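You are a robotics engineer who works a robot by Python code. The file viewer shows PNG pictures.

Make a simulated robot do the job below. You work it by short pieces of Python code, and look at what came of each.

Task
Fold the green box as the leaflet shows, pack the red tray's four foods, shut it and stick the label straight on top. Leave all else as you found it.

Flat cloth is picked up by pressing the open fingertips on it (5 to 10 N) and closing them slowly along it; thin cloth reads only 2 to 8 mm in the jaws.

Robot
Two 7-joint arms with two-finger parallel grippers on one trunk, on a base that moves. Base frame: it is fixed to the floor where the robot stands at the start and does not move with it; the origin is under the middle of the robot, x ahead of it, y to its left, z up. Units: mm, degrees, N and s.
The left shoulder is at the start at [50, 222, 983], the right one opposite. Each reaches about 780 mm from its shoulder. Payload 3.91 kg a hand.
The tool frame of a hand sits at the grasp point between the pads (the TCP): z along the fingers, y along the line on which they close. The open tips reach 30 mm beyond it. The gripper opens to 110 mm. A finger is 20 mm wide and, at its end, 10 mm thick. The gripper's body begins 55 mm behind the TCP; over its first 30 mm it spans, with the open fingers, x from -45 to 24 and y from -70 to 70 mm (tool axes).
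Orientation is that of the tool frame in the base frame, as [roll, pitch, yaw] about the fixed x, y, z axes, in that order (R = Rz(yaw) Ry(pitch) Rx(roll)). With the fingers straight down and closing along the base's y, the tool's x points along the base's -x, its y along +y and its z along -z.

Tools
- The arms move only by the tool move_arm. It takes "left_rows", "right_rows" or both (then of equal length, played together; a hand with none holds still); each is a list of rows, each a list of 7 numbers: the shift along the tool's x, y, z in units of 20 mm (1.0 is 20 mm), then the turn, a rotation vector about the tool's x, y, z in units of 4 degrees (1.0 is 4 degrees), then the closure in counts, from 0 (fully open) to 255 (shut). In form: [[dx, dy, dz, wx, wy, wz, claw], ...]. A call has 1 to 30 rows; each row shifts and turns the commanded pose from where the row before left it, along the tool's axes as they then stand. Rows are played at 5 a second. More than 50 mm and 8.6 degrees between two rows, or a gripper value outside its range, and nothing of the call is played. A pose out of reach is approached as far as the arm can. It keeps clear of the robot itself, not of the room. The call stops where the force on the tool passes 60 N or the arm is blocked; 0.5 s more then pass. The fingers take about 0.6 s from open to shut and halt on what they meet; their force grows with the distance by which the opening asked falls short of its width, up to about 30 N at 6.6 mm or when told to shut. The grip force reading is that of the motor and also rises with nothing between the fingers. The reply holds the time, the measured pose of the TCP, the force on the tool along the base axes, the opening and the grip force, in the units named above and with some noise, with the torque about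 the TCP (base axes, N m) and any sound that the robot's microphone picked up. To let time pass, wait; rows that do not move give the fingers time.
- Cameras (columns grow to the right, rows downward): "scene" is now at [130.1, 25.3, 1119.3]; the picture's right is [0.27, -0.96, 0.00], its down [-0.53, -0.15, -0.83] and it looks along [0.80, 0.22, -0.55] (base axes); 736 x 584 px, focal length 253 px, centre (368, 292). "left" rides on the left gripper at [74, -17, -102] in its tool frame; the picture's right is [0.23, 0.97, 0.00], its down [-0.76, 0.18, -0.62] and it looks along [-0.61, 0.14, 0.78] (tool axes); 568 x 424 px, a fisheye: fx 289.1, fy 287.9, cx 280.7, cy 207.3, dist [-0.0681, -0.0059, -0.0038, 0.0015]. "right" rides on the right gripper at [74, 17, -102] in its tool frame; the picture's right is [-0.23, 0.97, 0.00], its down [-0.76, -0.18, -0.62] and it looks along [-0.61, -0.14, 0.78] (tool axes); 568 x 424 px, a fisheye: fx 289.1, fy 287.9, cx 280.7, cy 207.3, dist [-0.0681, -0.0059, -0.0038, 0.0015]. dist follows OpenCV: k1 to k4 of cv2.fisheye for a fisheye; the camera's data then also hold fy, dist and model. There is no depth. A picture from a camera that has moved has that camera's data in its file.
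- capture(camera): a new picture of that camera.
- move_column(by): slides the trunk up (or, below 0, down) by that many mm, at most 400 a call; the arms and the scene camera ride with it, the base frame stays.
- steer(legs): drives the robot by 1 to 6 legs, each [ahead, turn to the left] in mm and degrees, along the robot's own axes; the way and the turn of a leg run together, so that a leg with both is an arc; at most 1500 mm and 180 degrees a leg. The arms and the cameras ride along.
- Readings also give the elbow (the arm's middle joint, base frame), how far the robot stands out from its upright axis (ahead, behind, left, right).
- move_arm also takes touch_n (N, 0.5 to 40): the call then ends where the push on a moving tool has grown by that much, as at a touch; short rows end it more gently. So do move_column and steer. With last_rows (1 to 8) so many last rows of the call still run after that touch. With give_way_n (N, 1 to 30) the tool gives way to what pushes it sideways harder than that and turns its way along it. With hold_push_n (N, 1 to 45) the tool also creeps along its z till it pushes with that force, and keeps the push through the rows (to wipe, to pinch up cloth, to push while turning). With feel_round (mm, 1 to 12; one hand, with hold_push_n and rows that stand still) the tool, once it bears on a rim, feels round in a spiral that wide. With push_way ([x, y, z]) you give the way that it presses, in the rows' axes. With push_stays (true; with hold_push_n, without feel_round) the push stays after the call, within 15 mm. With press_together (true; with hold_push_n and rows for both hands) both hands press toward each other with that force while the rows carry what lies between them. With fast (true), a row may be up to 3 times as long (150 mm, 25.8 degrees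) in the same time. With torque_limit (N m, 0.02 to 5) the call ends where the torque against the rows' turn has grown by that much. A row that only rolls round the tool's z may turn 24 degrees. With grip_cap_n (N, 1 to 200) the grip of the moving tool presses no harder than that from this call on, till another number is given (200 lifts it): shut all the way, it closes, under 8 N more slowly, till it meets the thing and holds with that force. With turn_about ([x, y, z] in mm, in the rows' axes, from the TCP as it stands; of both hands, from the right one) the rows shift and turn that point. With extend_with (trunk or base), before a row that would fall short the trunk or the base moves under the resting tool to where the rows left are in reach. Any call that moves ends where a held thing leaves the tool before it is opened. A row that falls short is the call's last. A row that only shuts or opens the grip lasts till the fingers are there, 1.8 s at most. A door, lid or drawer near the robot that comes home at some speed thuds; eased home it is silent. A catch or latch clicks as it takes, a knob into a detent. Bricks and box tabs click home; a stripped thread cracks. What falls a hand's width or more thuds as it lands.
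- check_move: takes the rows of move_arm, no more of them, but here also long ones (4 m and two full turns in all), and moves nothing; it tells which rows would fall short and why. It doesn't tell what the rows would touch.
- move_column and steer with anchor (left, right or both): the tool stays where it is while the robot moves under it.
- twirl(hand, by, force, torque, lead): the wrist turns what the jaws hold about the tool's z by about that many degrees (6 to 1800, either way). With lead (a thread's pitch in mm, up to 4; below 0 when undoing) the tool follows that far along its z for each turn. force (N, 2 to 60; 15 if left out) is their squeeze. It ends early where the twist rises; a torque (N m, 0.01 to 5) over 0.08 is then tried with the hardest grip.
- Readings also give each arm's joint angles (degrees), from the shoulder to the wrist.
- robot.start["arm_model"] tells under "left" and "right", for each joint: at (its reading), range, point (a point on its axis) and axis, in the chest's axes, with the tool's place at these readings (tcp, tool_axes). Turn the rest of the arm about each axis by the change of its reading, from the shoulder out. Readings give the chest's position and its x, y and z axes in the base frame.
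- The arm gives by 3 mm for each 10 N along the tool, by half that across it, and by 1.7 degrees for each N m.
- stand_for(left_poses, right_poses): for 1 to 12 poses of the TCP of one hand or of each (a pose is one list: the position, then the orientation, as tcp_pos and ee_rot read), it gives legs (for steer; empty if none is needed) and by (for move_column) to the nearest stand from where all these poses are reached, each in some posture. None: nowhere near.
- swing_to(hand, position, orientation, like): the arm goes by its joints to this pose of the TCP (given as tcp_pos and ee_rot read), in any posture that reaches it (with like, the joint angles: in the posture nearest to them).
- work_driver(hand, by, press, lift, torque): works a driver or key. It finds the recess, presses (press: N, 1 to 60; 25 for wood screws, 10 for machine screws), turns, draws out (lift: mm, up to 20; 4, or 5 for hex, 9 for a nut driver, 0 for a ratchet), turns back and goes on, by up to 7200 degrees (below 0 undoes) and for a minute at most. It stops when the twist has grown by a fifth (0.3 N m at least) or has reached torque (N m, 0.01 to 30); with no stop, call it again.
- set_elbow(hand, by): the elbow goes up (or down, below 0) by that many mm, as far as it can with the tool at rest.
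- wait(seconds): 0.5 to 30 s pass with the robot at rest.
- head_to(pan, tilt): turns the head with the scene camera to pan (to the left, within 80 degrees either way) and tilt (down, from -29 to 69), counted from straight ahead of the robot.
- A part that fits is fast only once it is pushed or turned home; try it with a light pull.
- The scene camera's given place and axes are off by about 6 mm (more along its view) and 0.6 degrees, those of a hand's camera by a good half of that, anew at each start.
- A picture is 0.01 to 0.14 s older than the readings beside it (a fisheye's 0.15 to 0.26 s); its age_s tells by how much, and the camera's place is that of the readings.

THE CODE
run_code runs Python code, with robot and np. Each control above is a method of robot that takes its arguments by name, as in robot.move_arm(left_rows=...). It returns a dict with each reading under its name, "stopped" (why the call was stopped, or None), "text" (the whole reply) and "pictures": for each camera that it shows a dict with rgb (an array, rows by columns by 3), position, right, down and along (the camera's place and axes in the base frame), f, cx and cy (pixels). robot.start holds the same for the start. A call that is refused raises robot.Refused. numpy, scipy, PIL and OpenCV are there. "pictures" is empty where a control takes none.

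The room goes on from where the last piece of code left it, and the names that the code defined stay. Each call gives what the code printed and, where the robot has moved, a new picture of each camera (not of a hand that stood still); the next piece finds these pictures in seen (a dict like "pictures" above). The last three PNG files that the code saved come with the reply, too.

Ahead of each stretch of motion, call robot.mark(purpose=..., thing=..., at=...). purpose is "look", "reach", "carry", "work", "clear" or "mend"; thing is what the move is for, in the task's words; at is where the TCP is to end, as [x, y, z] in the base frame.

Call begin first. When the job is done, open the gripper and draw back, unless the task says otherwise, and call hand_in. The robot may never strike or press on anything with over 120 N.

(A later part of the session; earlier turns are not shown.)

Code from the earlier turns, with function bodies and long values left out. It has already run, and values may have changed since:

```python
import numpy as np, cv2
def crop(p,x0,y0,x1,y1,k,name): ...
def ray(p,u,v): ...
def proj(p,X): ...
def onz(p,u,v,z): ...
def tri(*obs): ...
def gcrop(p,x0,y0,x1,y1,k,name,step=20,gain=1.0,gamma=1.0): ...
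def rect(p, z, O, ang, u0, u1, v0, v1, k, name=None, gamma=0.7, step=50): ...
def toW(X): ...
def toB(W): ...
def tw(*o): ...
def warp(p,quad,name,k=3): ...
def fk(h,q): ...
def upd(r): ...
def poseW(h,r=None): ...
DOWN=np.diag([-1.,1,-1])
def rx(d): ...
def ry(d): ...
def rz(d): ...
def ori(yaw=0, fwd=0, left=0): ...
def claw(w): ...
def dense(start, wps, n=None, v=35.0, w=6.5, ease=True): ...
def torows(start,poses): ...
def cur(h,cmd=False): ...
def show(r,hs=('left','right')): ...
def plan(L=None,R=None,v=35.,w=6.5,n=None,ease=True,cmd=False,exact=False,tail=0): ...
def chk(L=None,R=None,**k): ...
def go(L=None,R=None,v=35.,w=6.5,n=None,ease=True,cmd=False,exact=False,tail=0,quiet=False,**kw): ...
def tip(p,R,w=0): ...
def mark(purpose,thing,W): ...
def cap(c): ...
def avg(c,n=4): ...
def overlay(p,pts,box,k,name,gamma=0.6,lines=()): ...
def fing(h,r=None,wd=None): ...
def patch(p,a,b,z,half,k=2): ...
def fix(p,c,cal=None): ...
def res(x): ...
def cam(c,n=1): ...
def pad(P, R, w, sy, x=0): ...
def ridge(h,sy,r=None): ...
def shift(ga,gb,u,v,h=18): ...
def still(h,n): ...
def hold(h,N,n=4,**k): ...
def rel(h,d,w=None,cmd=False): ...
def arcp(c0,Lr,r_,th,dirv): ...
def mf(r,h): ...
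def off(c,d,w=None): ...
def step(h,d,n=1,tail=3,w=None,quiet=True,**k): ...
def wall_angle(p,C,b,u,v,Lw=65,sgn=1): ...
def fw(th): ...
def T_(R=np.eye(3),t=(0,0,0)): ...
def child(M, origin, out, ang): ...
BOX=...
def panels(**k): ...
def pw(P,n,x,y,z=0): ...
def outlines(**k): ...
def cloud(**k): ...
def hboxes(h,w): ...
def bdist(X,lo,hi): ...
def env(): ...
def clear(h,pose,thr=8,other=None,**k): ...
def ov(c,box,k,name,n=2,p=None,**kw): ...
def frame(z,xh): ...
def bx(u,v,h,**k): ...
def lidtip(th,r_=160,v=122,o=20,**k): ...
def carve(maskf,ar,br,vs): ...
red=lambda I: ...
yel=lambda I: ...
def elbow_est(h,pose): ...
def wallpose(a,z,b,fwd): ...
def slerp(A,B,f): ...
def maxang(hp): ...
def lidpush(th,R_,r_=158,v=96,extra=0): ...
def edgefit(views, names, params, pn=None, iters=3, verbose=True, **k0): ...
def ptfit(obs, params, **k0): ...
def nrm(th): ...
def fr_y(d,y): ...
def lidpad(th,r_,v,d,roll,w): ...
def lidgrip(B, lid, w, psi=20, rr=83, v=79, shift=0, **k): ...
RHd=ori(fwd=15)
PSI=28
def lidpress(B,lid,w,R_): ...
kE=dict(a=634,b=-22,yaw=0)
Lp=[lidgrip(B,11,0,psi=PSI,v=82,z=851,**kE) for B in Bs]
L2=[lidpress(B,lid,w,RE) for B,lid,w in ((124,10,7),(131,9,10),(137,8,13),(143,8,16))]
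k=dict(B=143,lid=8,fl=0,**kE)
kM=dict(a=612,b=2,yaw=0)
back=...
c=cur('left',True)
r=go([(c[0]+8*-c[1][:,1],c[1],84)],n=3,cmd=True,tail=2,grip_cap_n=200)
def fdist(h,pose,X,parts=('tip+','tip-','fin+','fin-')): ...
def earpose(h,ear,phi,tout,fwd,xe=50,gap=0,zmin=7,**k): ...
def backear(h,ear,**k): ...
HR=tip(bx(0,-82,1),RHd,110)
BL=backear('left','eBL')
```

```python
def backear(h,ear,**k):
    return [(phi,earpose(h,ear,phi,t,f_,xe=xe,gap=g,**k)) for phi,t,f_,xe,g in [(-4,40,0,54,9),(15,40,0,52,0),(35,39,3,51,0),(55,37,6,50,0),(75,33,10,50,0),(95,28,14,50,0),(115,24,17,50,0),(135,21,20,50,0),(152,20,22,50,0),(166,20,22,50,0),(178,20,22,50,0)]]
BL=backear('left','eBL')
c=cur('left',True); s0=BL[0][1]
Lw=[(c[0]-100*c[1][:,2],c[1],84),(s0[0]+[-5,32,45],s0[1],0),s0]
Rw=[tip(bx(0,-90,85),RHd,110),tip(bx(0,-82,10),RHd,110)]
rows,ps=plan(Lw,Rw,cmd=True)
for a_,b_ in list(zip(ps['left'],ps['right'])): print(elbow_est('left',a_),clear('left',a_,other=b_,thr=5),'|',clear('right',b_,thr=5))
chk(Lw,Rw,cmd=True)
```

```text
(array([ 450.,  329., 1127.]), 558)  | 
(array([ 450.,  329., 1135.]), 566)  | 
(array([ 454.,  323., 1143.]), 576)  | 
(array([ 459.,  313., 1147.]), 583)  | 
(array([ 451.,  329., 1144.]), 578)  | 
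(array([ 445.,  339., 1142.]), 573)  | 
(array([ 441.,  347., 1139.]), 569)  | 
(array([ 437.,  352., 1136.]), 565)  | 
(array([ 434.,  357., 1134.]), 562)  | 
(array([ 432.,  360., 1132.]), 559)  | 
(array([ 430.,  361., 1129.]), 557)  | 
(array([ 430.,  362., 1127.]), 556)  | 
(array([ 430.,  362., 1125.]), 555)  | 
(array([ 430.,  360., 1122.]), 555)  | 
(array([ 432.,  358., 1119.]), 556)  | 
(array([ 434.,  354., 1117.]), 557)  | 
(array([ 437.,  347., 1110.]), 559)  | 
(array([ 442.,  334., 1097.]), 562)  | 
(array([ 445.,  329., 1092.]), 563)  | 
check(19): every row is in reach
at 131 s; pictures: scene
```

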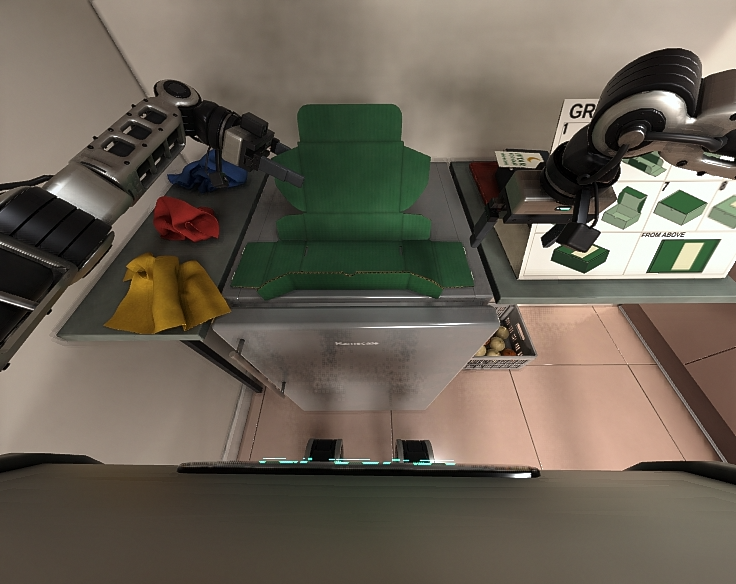

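```python
mark("reach","green box left back ear",s0[0])
r=go(Lw[:2],Rw,cmd=True)
go(R=[tip(bx(0,-82,-2),RHd,110)],n=2,cmd=True,quiet=True)
hold('right',25,4,push_way=list(map(float,RHd.T@[0,0,-1])))
pl=cam('left',2); ps_=cam('scene',2)
ov('scene',(200,80,490,330),3.6,'a.png',p=ps_); ov('left',(60,0,500,300),2.6,'b.png',p=pl); ov('right',(0,0,568,300),2.2,'c.png');
```

```text
L tcp [721.7 211.6 933.5] tip [721.8 192.3 910.5] z [0.0, -0.64, -0.77] F [ 0.2 -0.5  0.3] w 0.0 g 23.2 elb [ 433.  347. 1092.] q [ 75.  36. -70.  44. 113. -85.   4.]
R tcp [603.  -81.  889.1] tip [610.8 -80.8 860.1] z [0.26, 0.0, -0.97] F [ 0.3 -0.3 -0.2] w 108.8 g 0.1 elb [ 466. -351. 1127.] q [  86.   22. -100.   98. -110.   76. -101.]
  > left joints allow a turn about the tool's z of: [170.0, -170.0]
  > right joints allow a turn about the tool's z of: [310.0, -70.0]
R tcp [603.  -79.1 883.8] tip [611.1 -79.1 854.9] z [0.27, 0.0, -0.96] F [-2.9 -2.9 25.8] w 108.8 g 0.4 elb [ 467. -349. 1125.] q [  85.   22. -100.   97. -111.   76. -101.]
  > right joints allow a turn about the tool's z of: [310.0, -70.0]
at 137 s; pictures: scene, right, left, a.png, b.png, c.png
```

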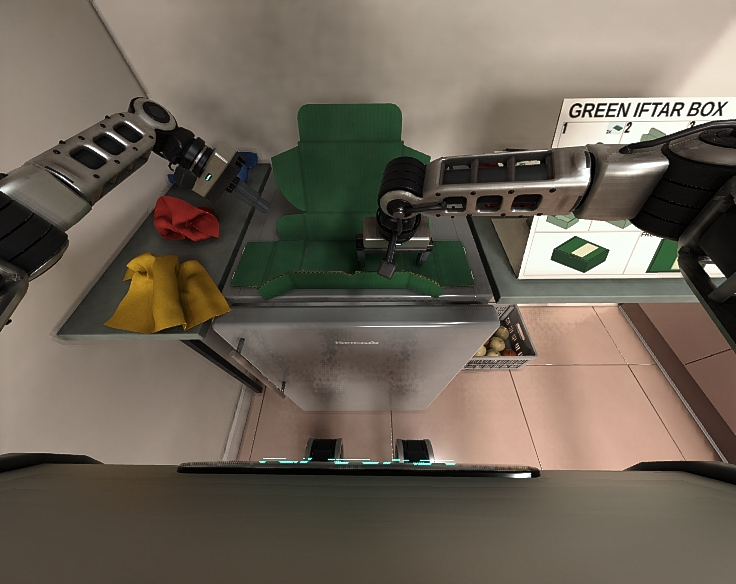

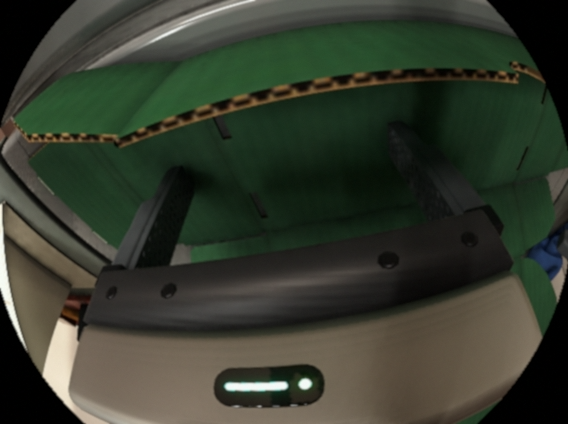

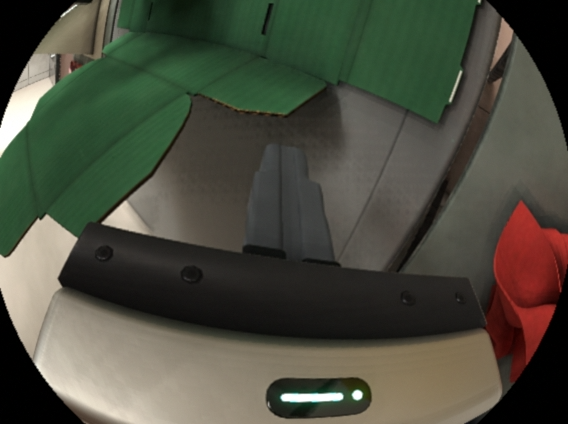

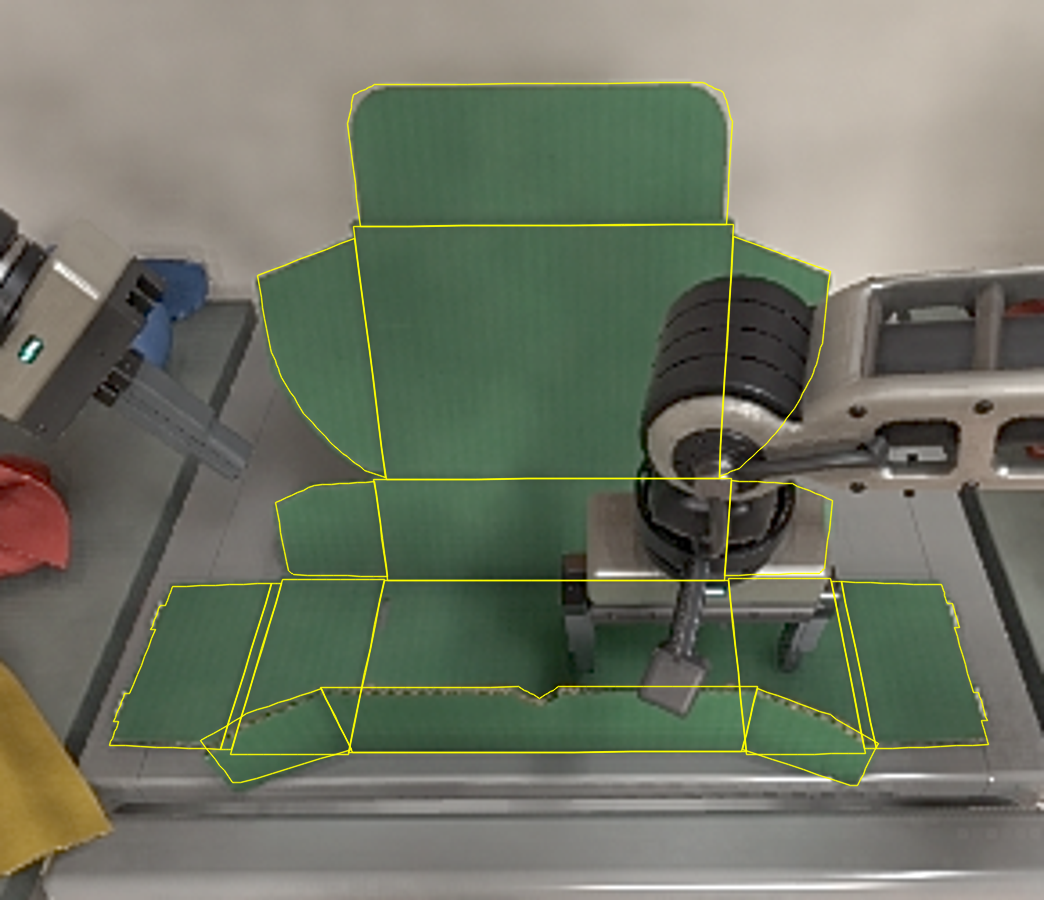

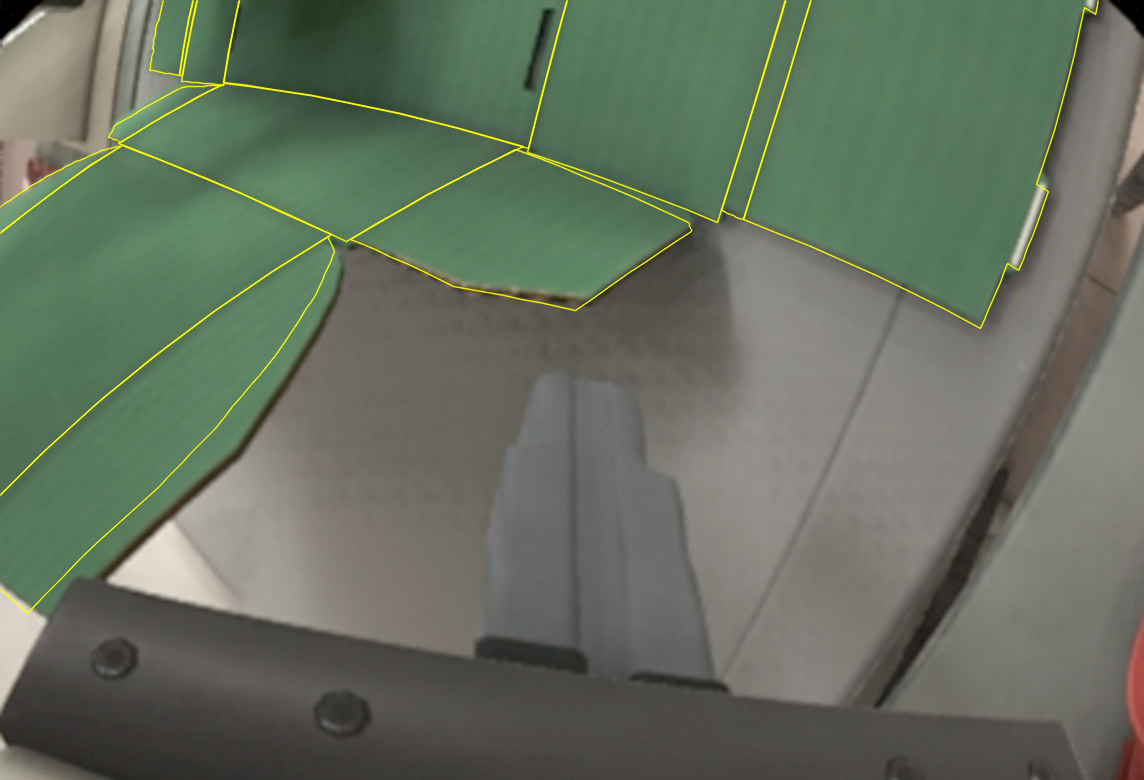

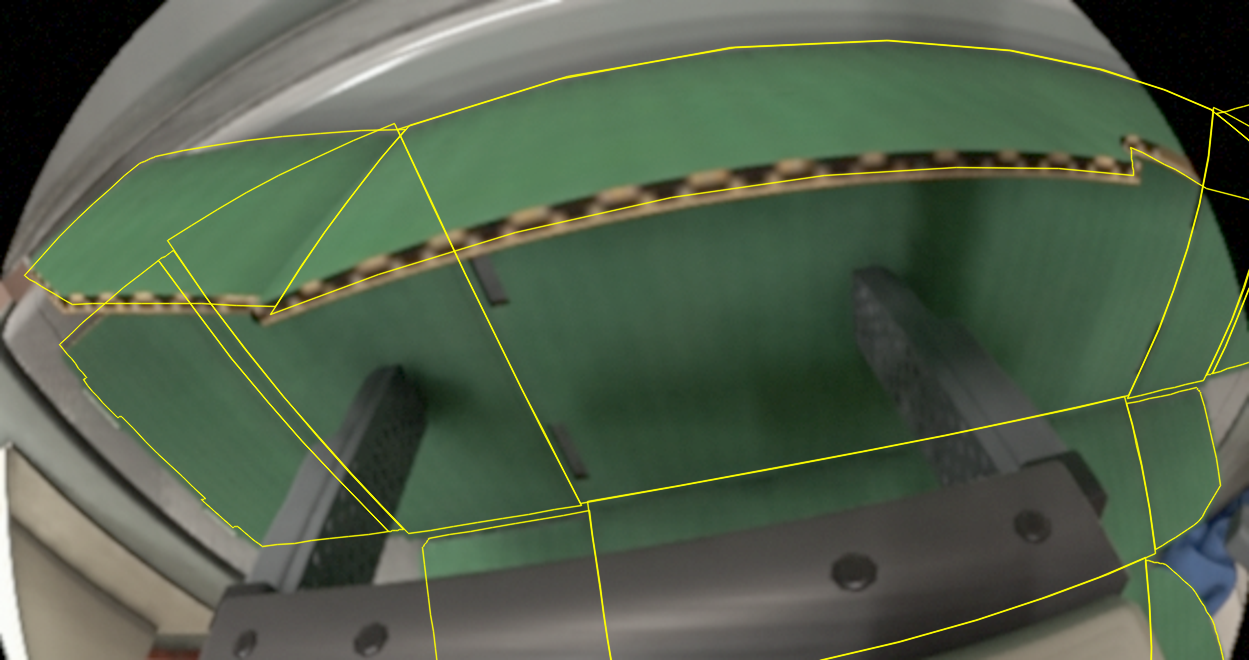

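```python
BOX.update(fl=3)
mark("work","green box left back ear",BL[-1][1][0])
r=go([p_ for _,p_ in BL],cmd=True,v=17,tail=3); print(mf(r,'left'),mf(r,'right'),r['stands out'])
k=dict(eBL=175,B=62); ov('scene',(200,80,490,330),3.6,'a.png',**k); ov('left',(60,0,500,300),2.6,'b.png',**k); ov('right',(284,60,568,300),4,'c.png',**k);
```

```text
L tcp [665.7  70.8 895.1] tip [676.9  61.3 869. ] z [0.38, -0.32, -0.87] F [-0.5 -0.3  0. ] w 0.0 g 23.8 elb [ 420.  363. 1078.] q [ 73.  39. -84.  95.  67. -58.  63.]
  > left joints allow a turn about the tool's z of: [240.0, -170.0]
[-0.4 -0.2  0. ] [-3.6 -2.2 24. ] [550.0, 293.0, 458.0, 376.0]
at 142 s; pictures: scene, left, a.png, b.png, c.png
```

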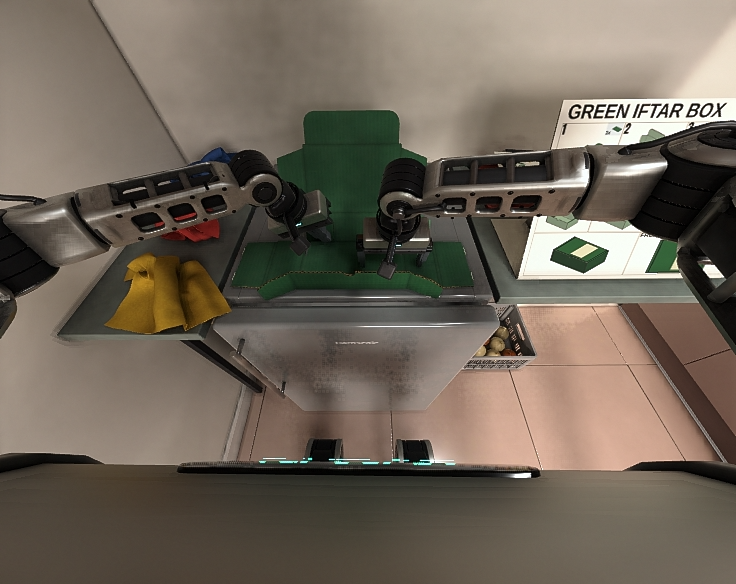

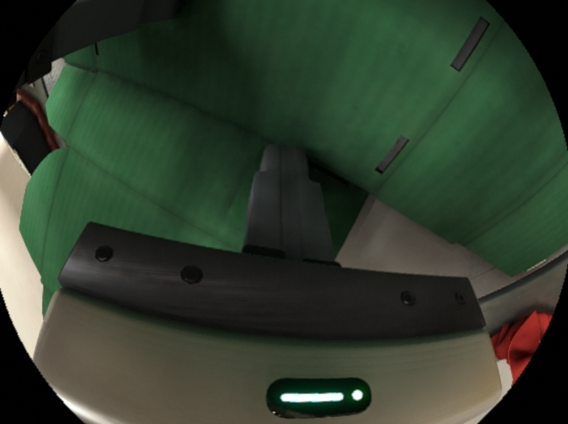

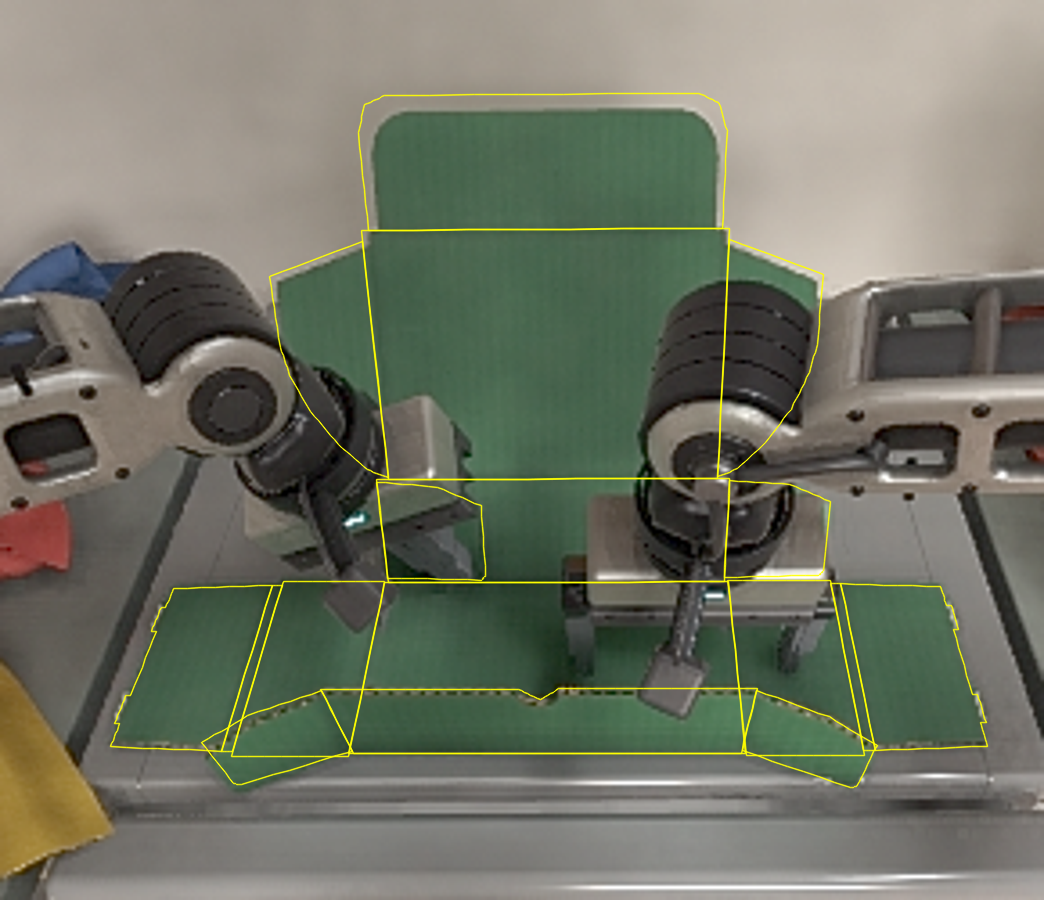

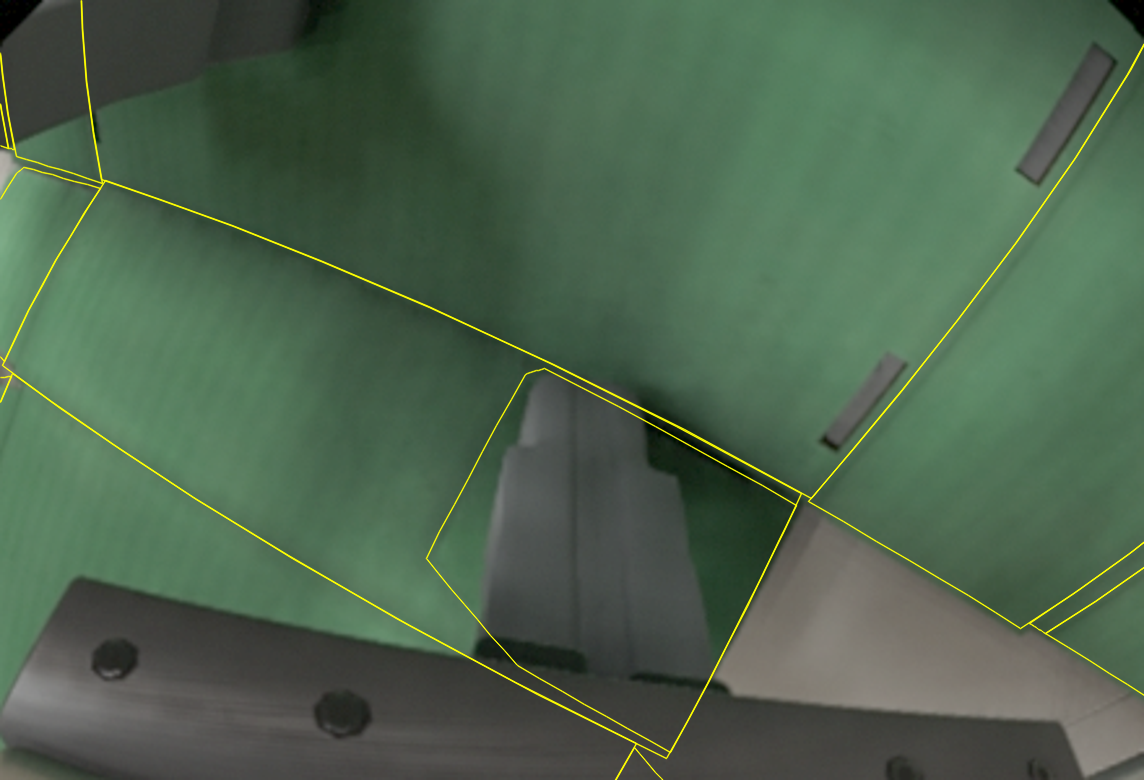

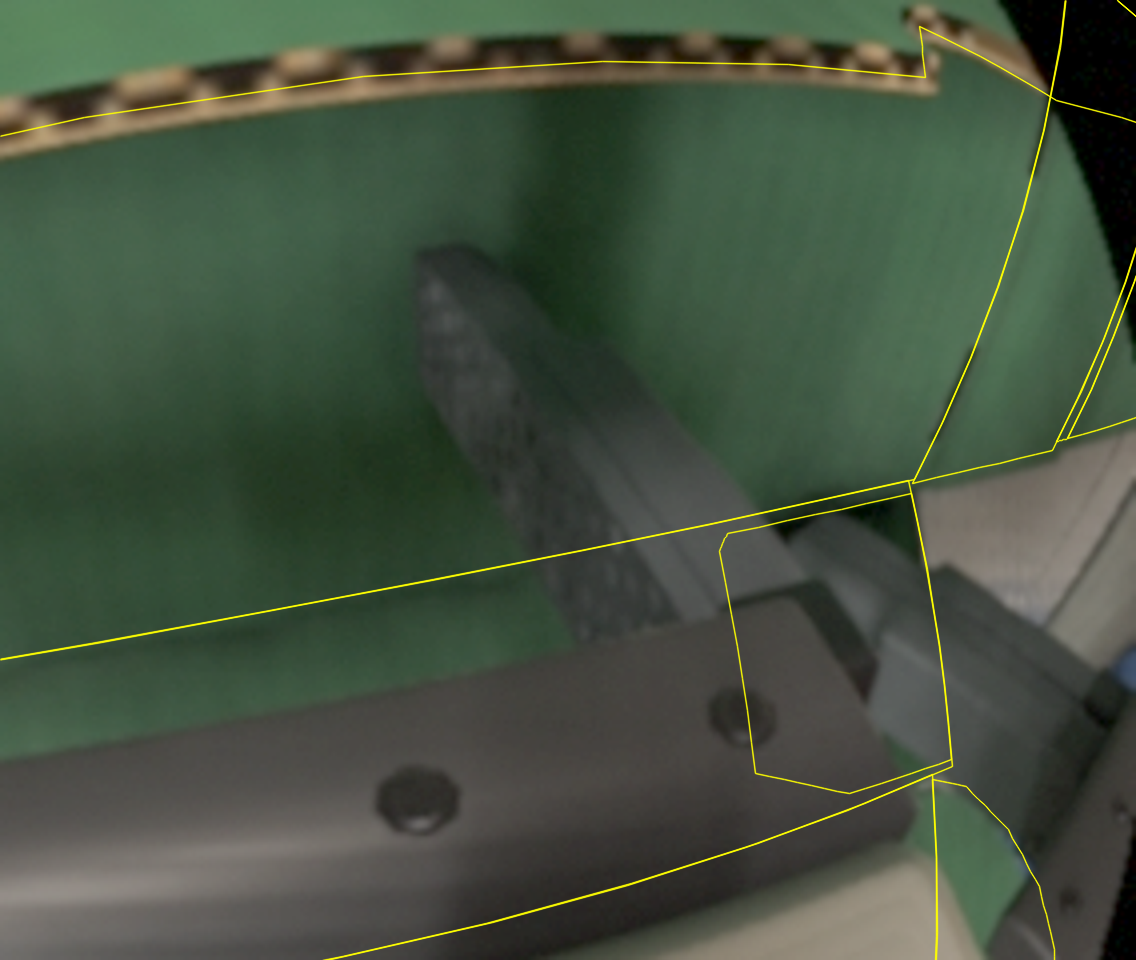

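```python
def frontear(h,ear,e0,**k):
    return [(phi,earpose(h,ear,phi,t,f_,xe=xe,gap=g,zmin=6,**k)) for phi,t,f_,xe,g in [(e0,20,0,50,10),(0,20,0,50,0),(20,20,0,50,0),(40,20,0,50,0),(60,20,0,50,0),(80,20,0,49,0),(100,20,0,48,0),(120,20,0,48,0),(140,20,0,47,0),(156,20,0,47,0),(168,20,0,47,0),(179,20,0,47,0)]]
FL=frontear('left','eFL',-22)
ret=[p_ for ph,p_ in BL if ph in(152,135,115,95,75)][::-1]
s0=FL[0][1]; mid=[tip(bx(-40,190,18),slerp(ret[-1][1],s0[1],0.6),0),tip(bx(-100,190,16),s0[1],0),s0]
hp=cur('right')
for phi,P_ in FL: print(phi,P_[0]+30*P_[1][:,2]-bx(0,0,0),elbow_est('left',P_),[x for x in clear('left',P_,other=hp,eFL=phi,eBL=88,thr=6).split('; ') if not (x.startswith(('tip','fin')) and '/eFL' in x)])
for P_ in mid: print(elbow_est('left',P_),clear('left',P_,eBL=88))
chk(ret+mid+[p_ for _,p_ in FL],cmd=True)
```

```text
-22 [-119.9  142.9   10.4] (array([ 324.,  451., 1108.]), 321) ['']
0 [-85.8 159.5  10.4] (array([ 332.,  446., 1108.]), 355) []
20 [-67.3 162.   10.4] (array([ 342.,  440., 1108.]), 373) []
40 [-48.8 157.5  10.4] (array([ 356.,  431., 1108.]), 391) []
60 [-33.7 147.5  10.4] (array([ 370.,  420., 1108.]), 405) []
80 [-23.6 130.8  10.4] (array([ 385.,  408., 1109.]), 413) []
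100 [-20.1 114.   10.4] (array([ 395.,  398., 1109.]), 416) []
120 [-20.8  98.1  10.4] (array([ 403.,  390., 1109.]), 416) []
140 [-28.9  82.2  10.4] (array([ 407.,  384., 1108.]), 409) []
156 [-38.4  71.9  10.4] (array([ 409.,  383., 1108.]), 401) []
168 [-48.3  65.9  10.4] (array([ 409.,  383., 1108.]), 392) []
179 [-58.   62.7  10.4] (array([ 407.,  385., 1108.]), 383) ['tip+/F 2', 'tip-/F 2', 'fin+/F 4', 'fin-/F 5']
(array([ 324.,  451., 1108.]), 394) 
(array([ 302.,  462., 1111.]), 346) 
(array([ 324.,  451., 1108.]), 321) 
check(16): every row is in reach
at 142 s; pictures: scene
```

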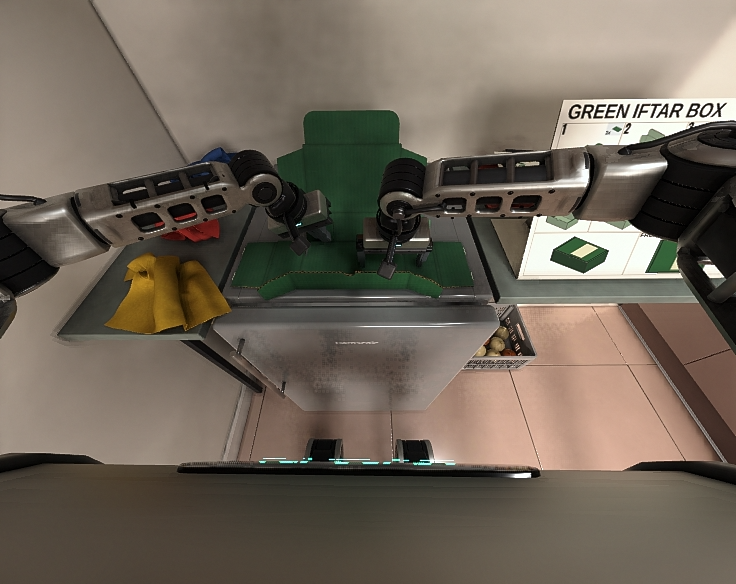

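```python
def frontear(h,ear,e0,**k):
    return [(phi,earpose(h,ear,phi,t,f_,xe=xe,gap=g,zmin=6,**k)) for phi,t,f_,xe,g in [(e0,0,0,50,10),(0,0,0,50,0),(20,2,0,50,0),(40,5,0,50,0),(60,8,0,50,0),(80,12,0,49,0),(100,15,0,48,0),(120,17,0,48,0),(140,18,0,47,0),(156,18,0,47,0),(168,18,0,47,0),(180,18,0,47,0)]]
FL=frontear('left','eFL',-22); s0=FL[0][1]
ret=[earpose('left','eBL',phi,t,f_) for phi,t,f_ in ((152,20,22),(135,18,19),(115,15,15),(95,12,11),(75,9,7))]
mid=[tip(bx(-45,192,16),s0[1],0),tip(bx(-102,190,14),s0[1],0),s0]
print([elbow_est('left',q)[0][1] for q in ret+mid],[clear('left',q,eBL=80,thr=3) for q in ret[-1:]+mid])
mark("reach","green box left front ear",s0[0])
r=go(ret+mid,cmd=True,v=24); print(r['stands out'])
pl=cam('left',2); ps_=cam('scene',2)
k=dict(eBL=88,B=65); ov('scene',(200,80,490,330),3.6,'a.png',p=ps_,**k); ov('left',(60,0,500,300),2.6,'b.png',p=pl,**k); ov('right',(284,60,568,300),4,'c.png',**k);
```

```text
[np.float64(378.0), np.float64(384.0), np.float64(387.0), np.float64(383.0), np.float64(379.0), np.float64(412.0), np.float64(433.0), np.float64(410.0)] ['', '', '', '']
L tcp [495.3 147.5 891.2] tip [495.6 147.4 861.2] z [0.01, -0.0, -1.0] F [-0.9  3.9  5.2] w 0.0 g 23.1 elb [ 383.  410. 1106.] q [ 77.  52. -90. 122.  78. -85.  70.]
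  > left joints allow a turn about the tool's z of: [240.0, -100.0]
[496.0, 293.0, 503.0, 376.0]
at 145 s; pictures: scene, left, a.png, b.png, c.png
```

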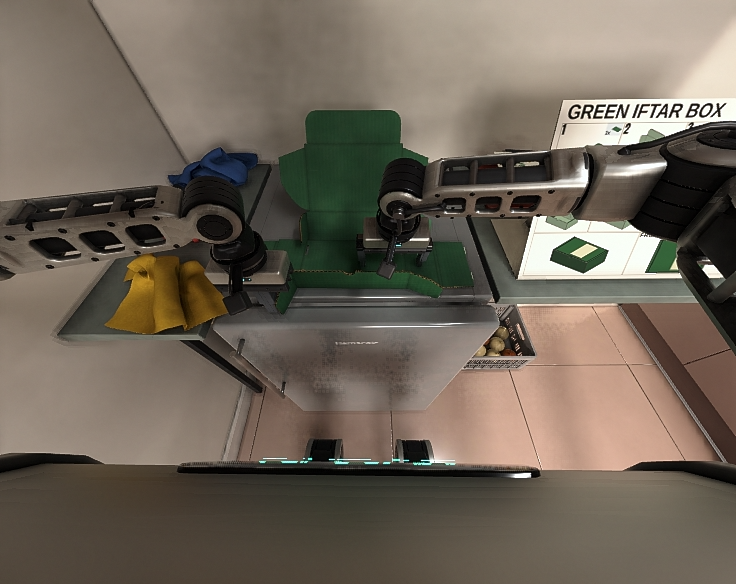

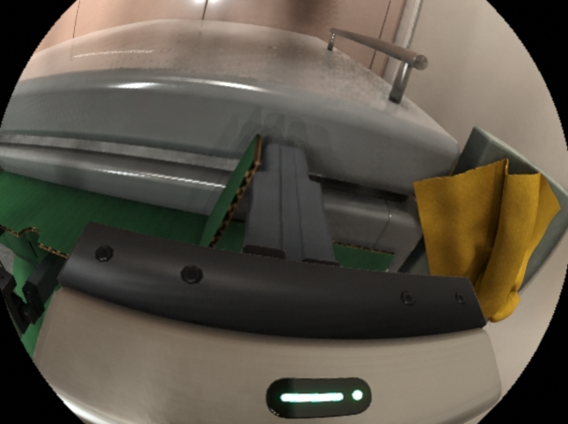

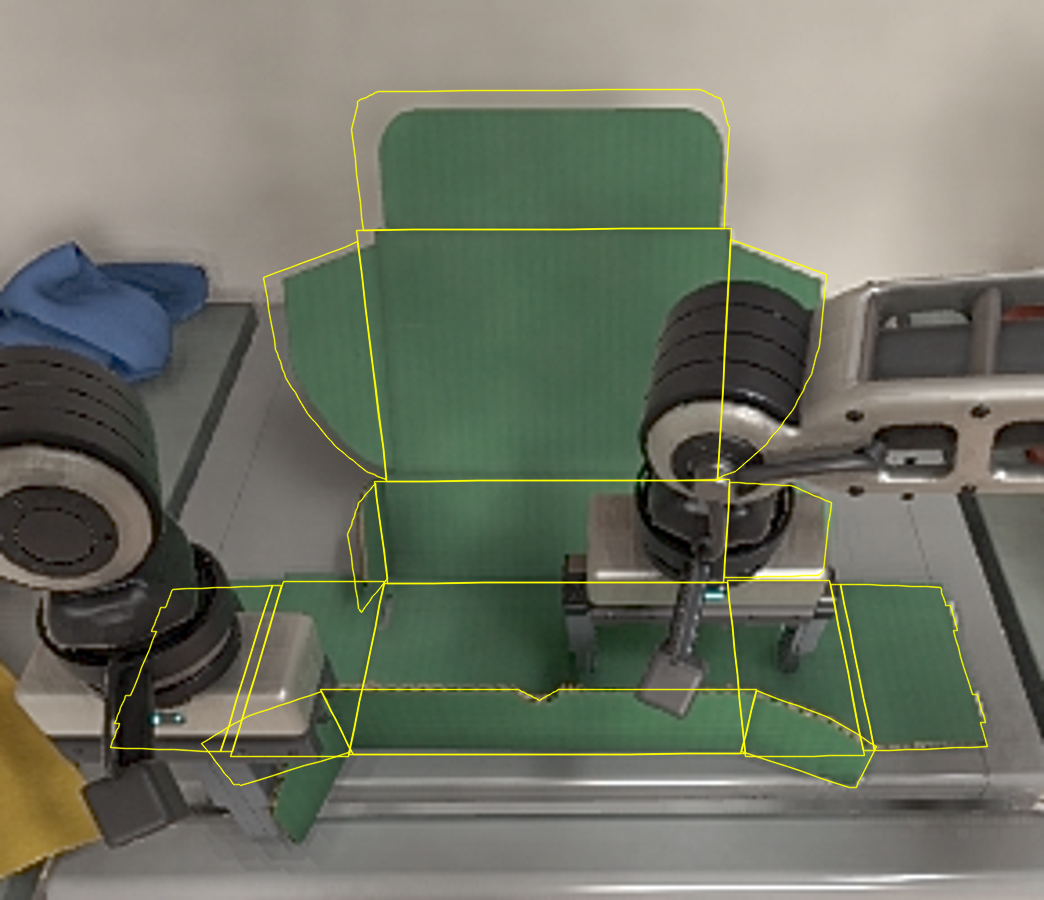

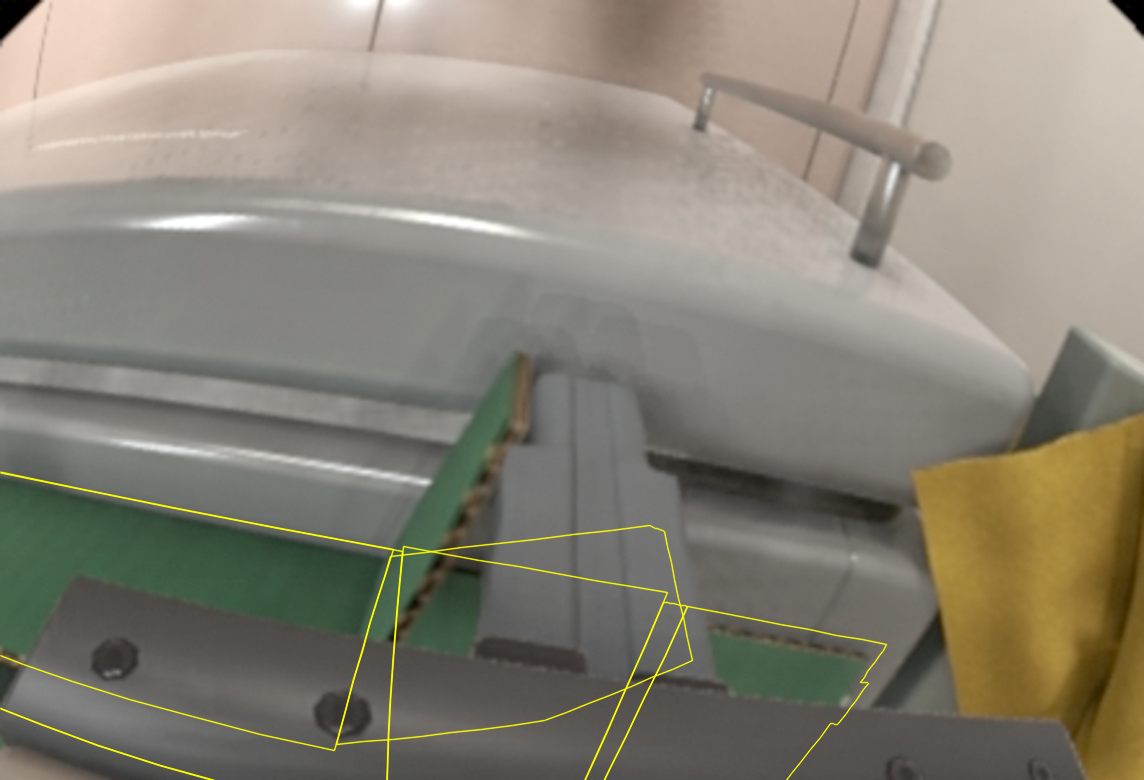

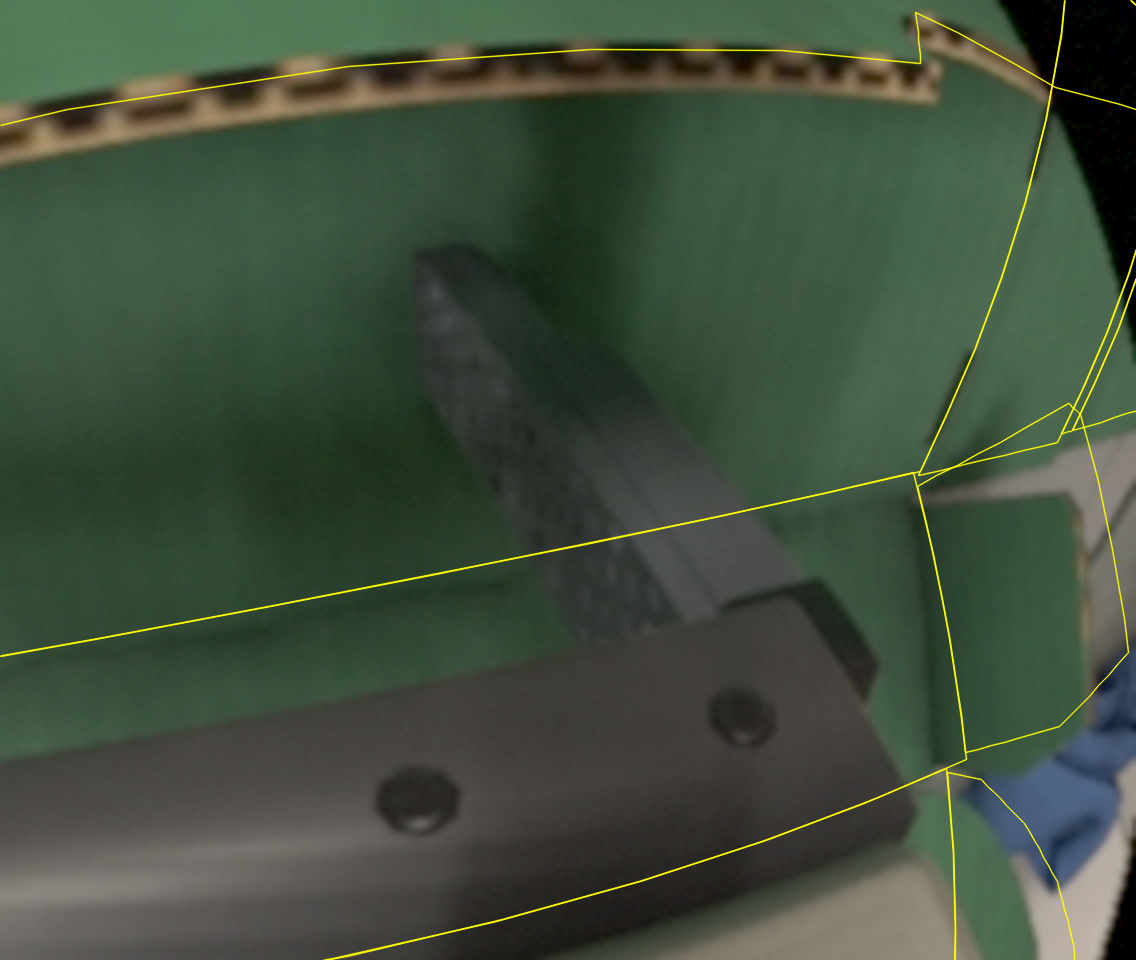

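```python
Lw=[tip(bx(-100,185,22),DOWN,0),tip(bx(-95,188,78),DOWN,0),tip(bx(-125,140,82),DOWN,0)]
mark("mend","green box left front ear",Lw[-1][0])
r=go(Lw,cmd=True,v=22); print(r['stands out'])
pl=cam('left',2); ps_=cam('scene',2)
BOX.update(a=614.5,b=2,yaw=-0.8,eBL=88,B=58,eFL=-40)
ov('scene',(200,80,490,330),3.6,'a.png',p=ps_); ov('left',(60,0,500,300),2.6,'b.png',p=pl); ov('right',(284,60,568,300),4,'c.png');
```

```text
L tcp [489.  142.3 963.1] tip [489.3 142.3 933.1] z [0.01, -0.0, -1.0] F [ 0.6 -0.2 -0.2] w 0.0 g 23.3 elb [ 387.  414. 1138.] q [ 85.  52. -84. 125.  88. -93.  73.]
  > left joints allow a turn about the tool's z of: [240.0, -100.0]
[496.0, 293.0, 506.0, 376.0]
at 147 s; pictures: scene, left, a.png, b.png, c.png
```

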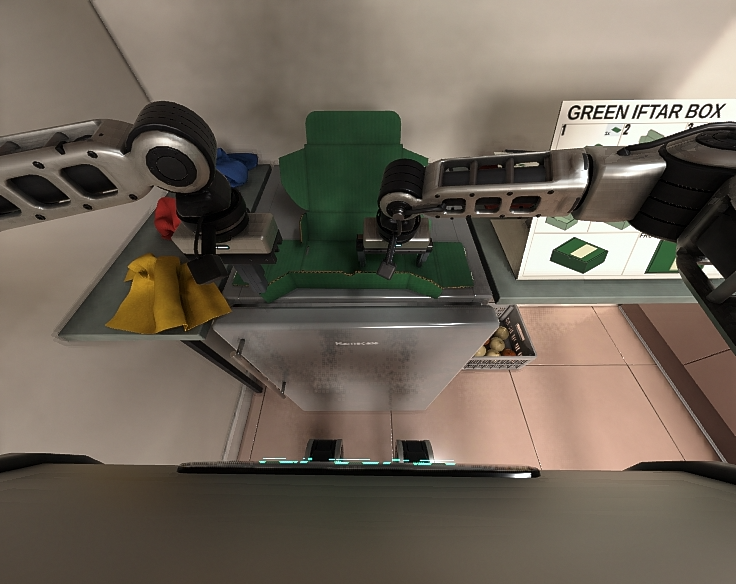

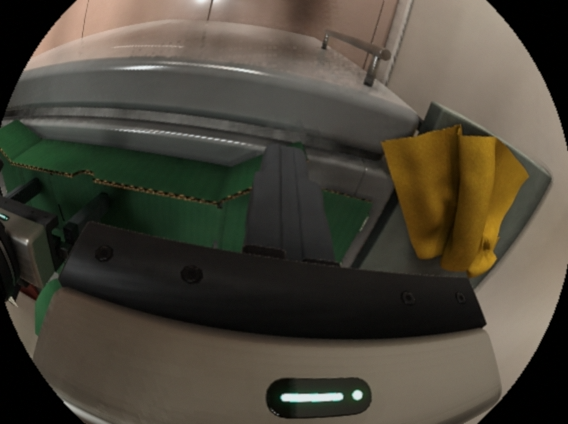

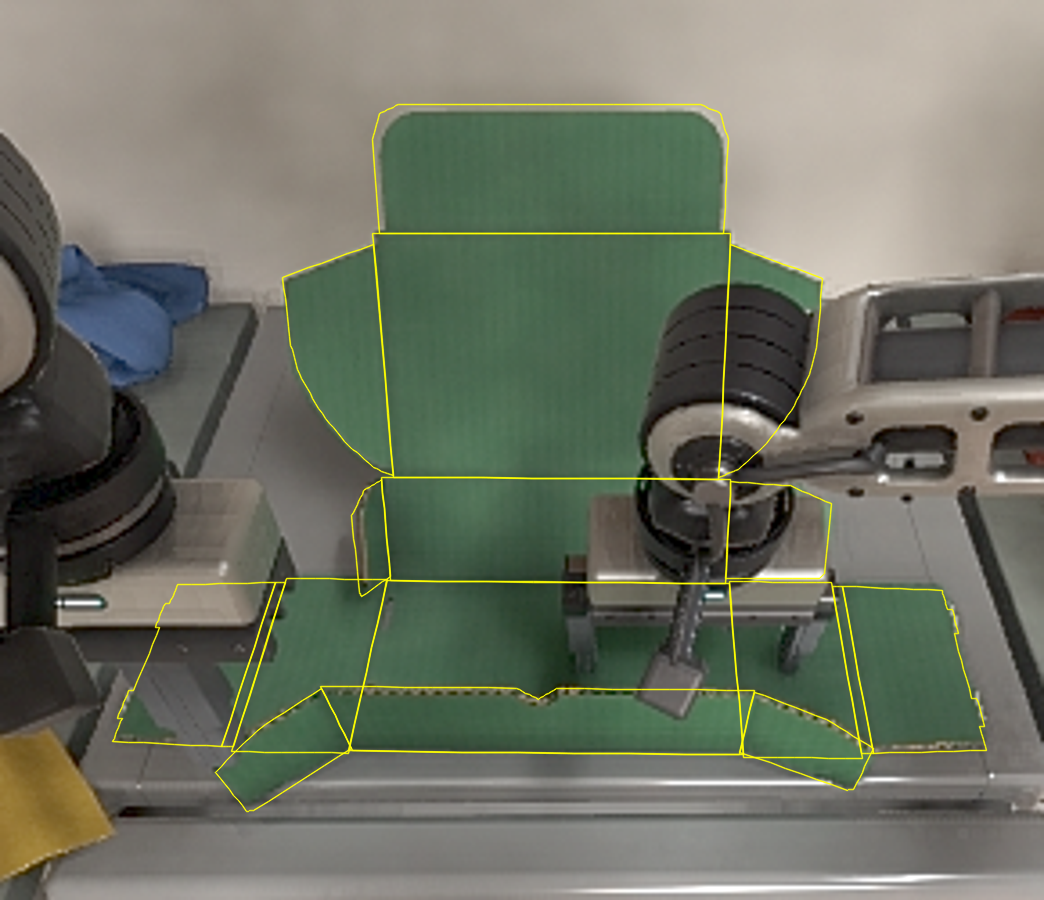

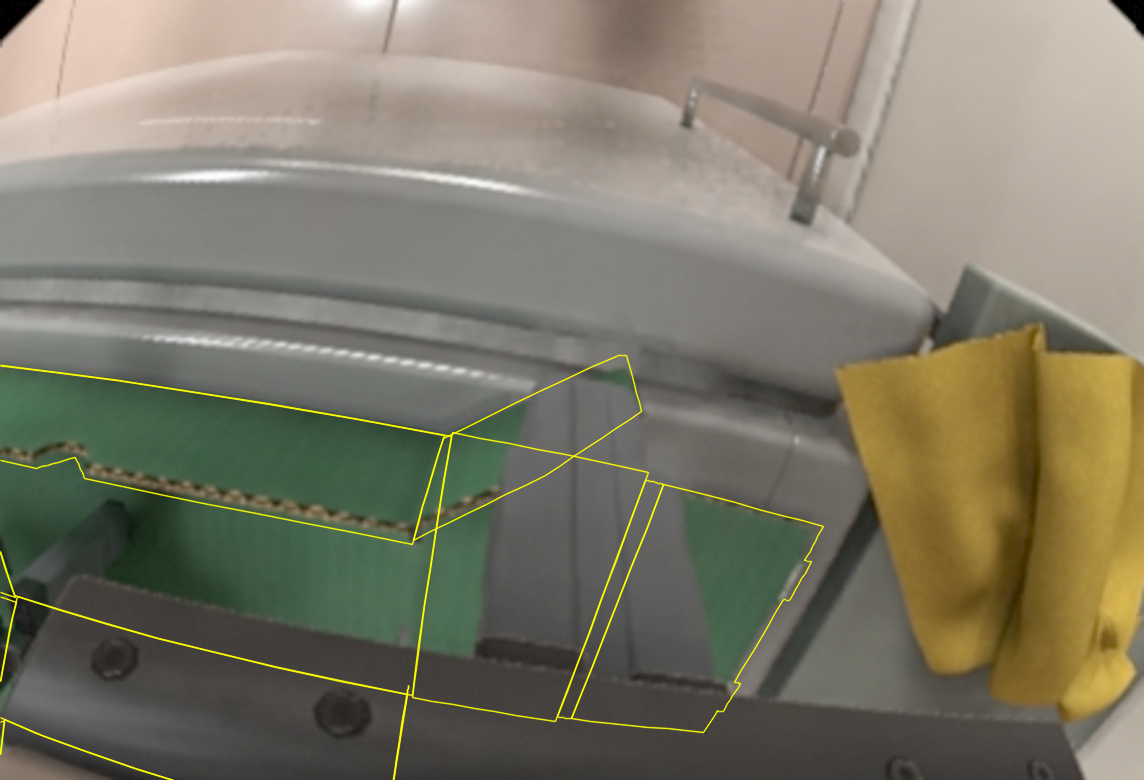

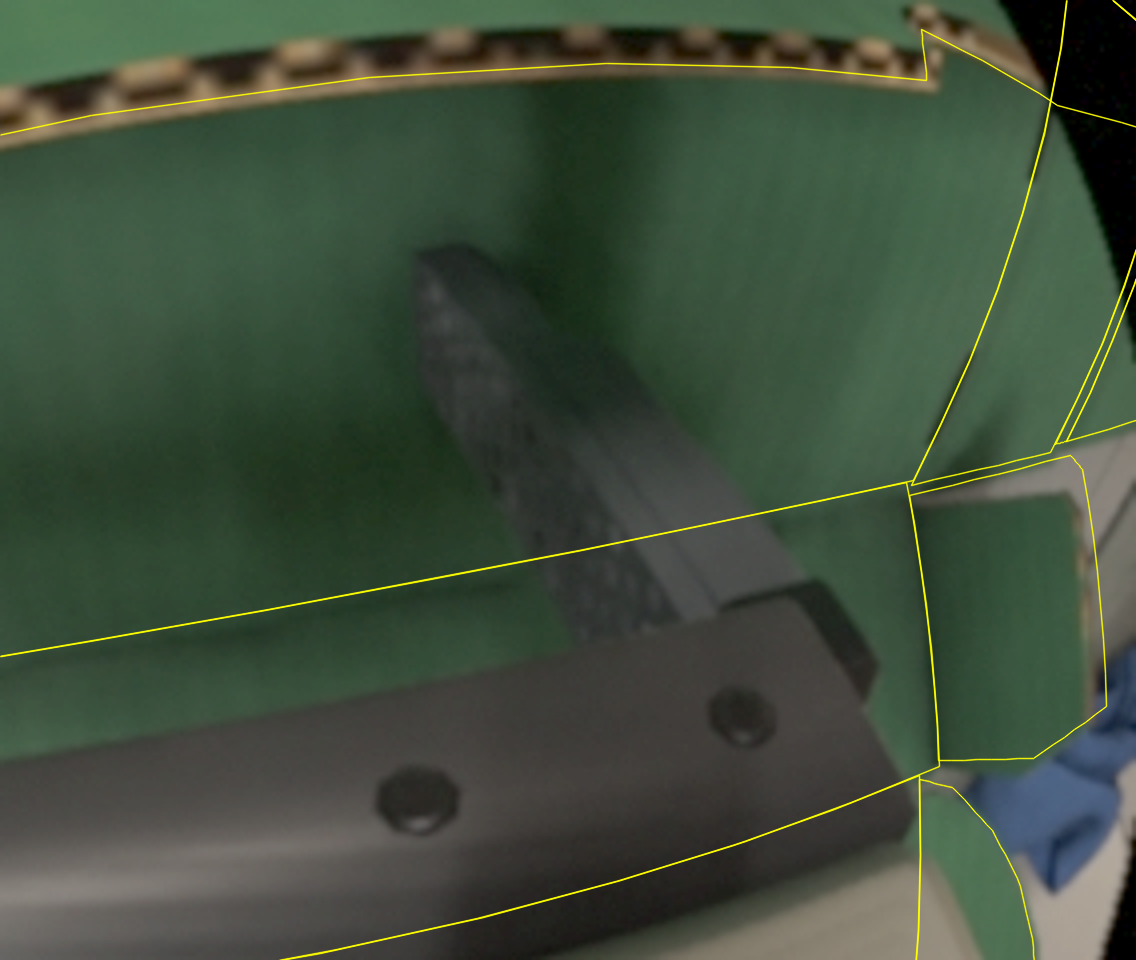

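```python
BOX.update(a=614,b=2,yaw=-0.6,eBL=93,B=56,eFL=-37,F=83)
FL=[(-37,earpose('left','eFL',-37,0,0,gap=8,zmin=6)),(-18,earpose('left','eFL',-18,0,0,zmin=6))]+frontear('left','eFL',-22)[1:]
s0=FL[0][1]; Lw=[off(s0,[0,0,70]),s0]
def dcheck(h,wps,other=None,thr=3,cmd=True,**k):
    rows,ps=plan(**{h[0].upper():wps},cmd=cmd,v=10,w=3); out=[]
    for i,q in enumerate(ps[h]):
        t=clear(h,q,other=other,thr=thr,**k)
        if t: out.append('%d/%d %s'%(i,len(ps[h]),t))
    el=np.array([elbow_est(h,q)[0] for q in ps[h]]); print('dcheck',out,'elbow b',el[:,1].min(),el[:,1].max()); return out
if not dcheck('left',Lw,cur('right')):
    mark("work","green box left front ear",FL[-1][1][0])
    go(Lw,cmd=True,v=24,quiet=True)
    r=go([p_ for _,p_ in FL[1:]],cmd=True,v=17,tail=3); print(mf(r,'left'),mf(r,'right'))
    k=dict(eFL=175); ov('scene',(200,80,490,330),3.6,'a.png',**k); ov('left',(60,0,500,300),2.6,'b.png',**k)
```

```text
dcheck [] elbow b 402.0 409.0
L tcp [560.1  74.7 892.5] tip [560.7  65.4 864. ] z [0.02, -0.31, -0.95] F [7.9 1.  1.1] w 0.0 g 23.2 elb [ 413.  380. 1089.] q [ 73.  44. -84. 106.  85. -71.  60.]
  > left joints allow a turn about the tool's z of: [230.0, -110.0]
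[7.2 1.1 2.4] [-3.9 -3.9 26.3]
at 153 s; pictures: scene, left, a.png, b.png
```

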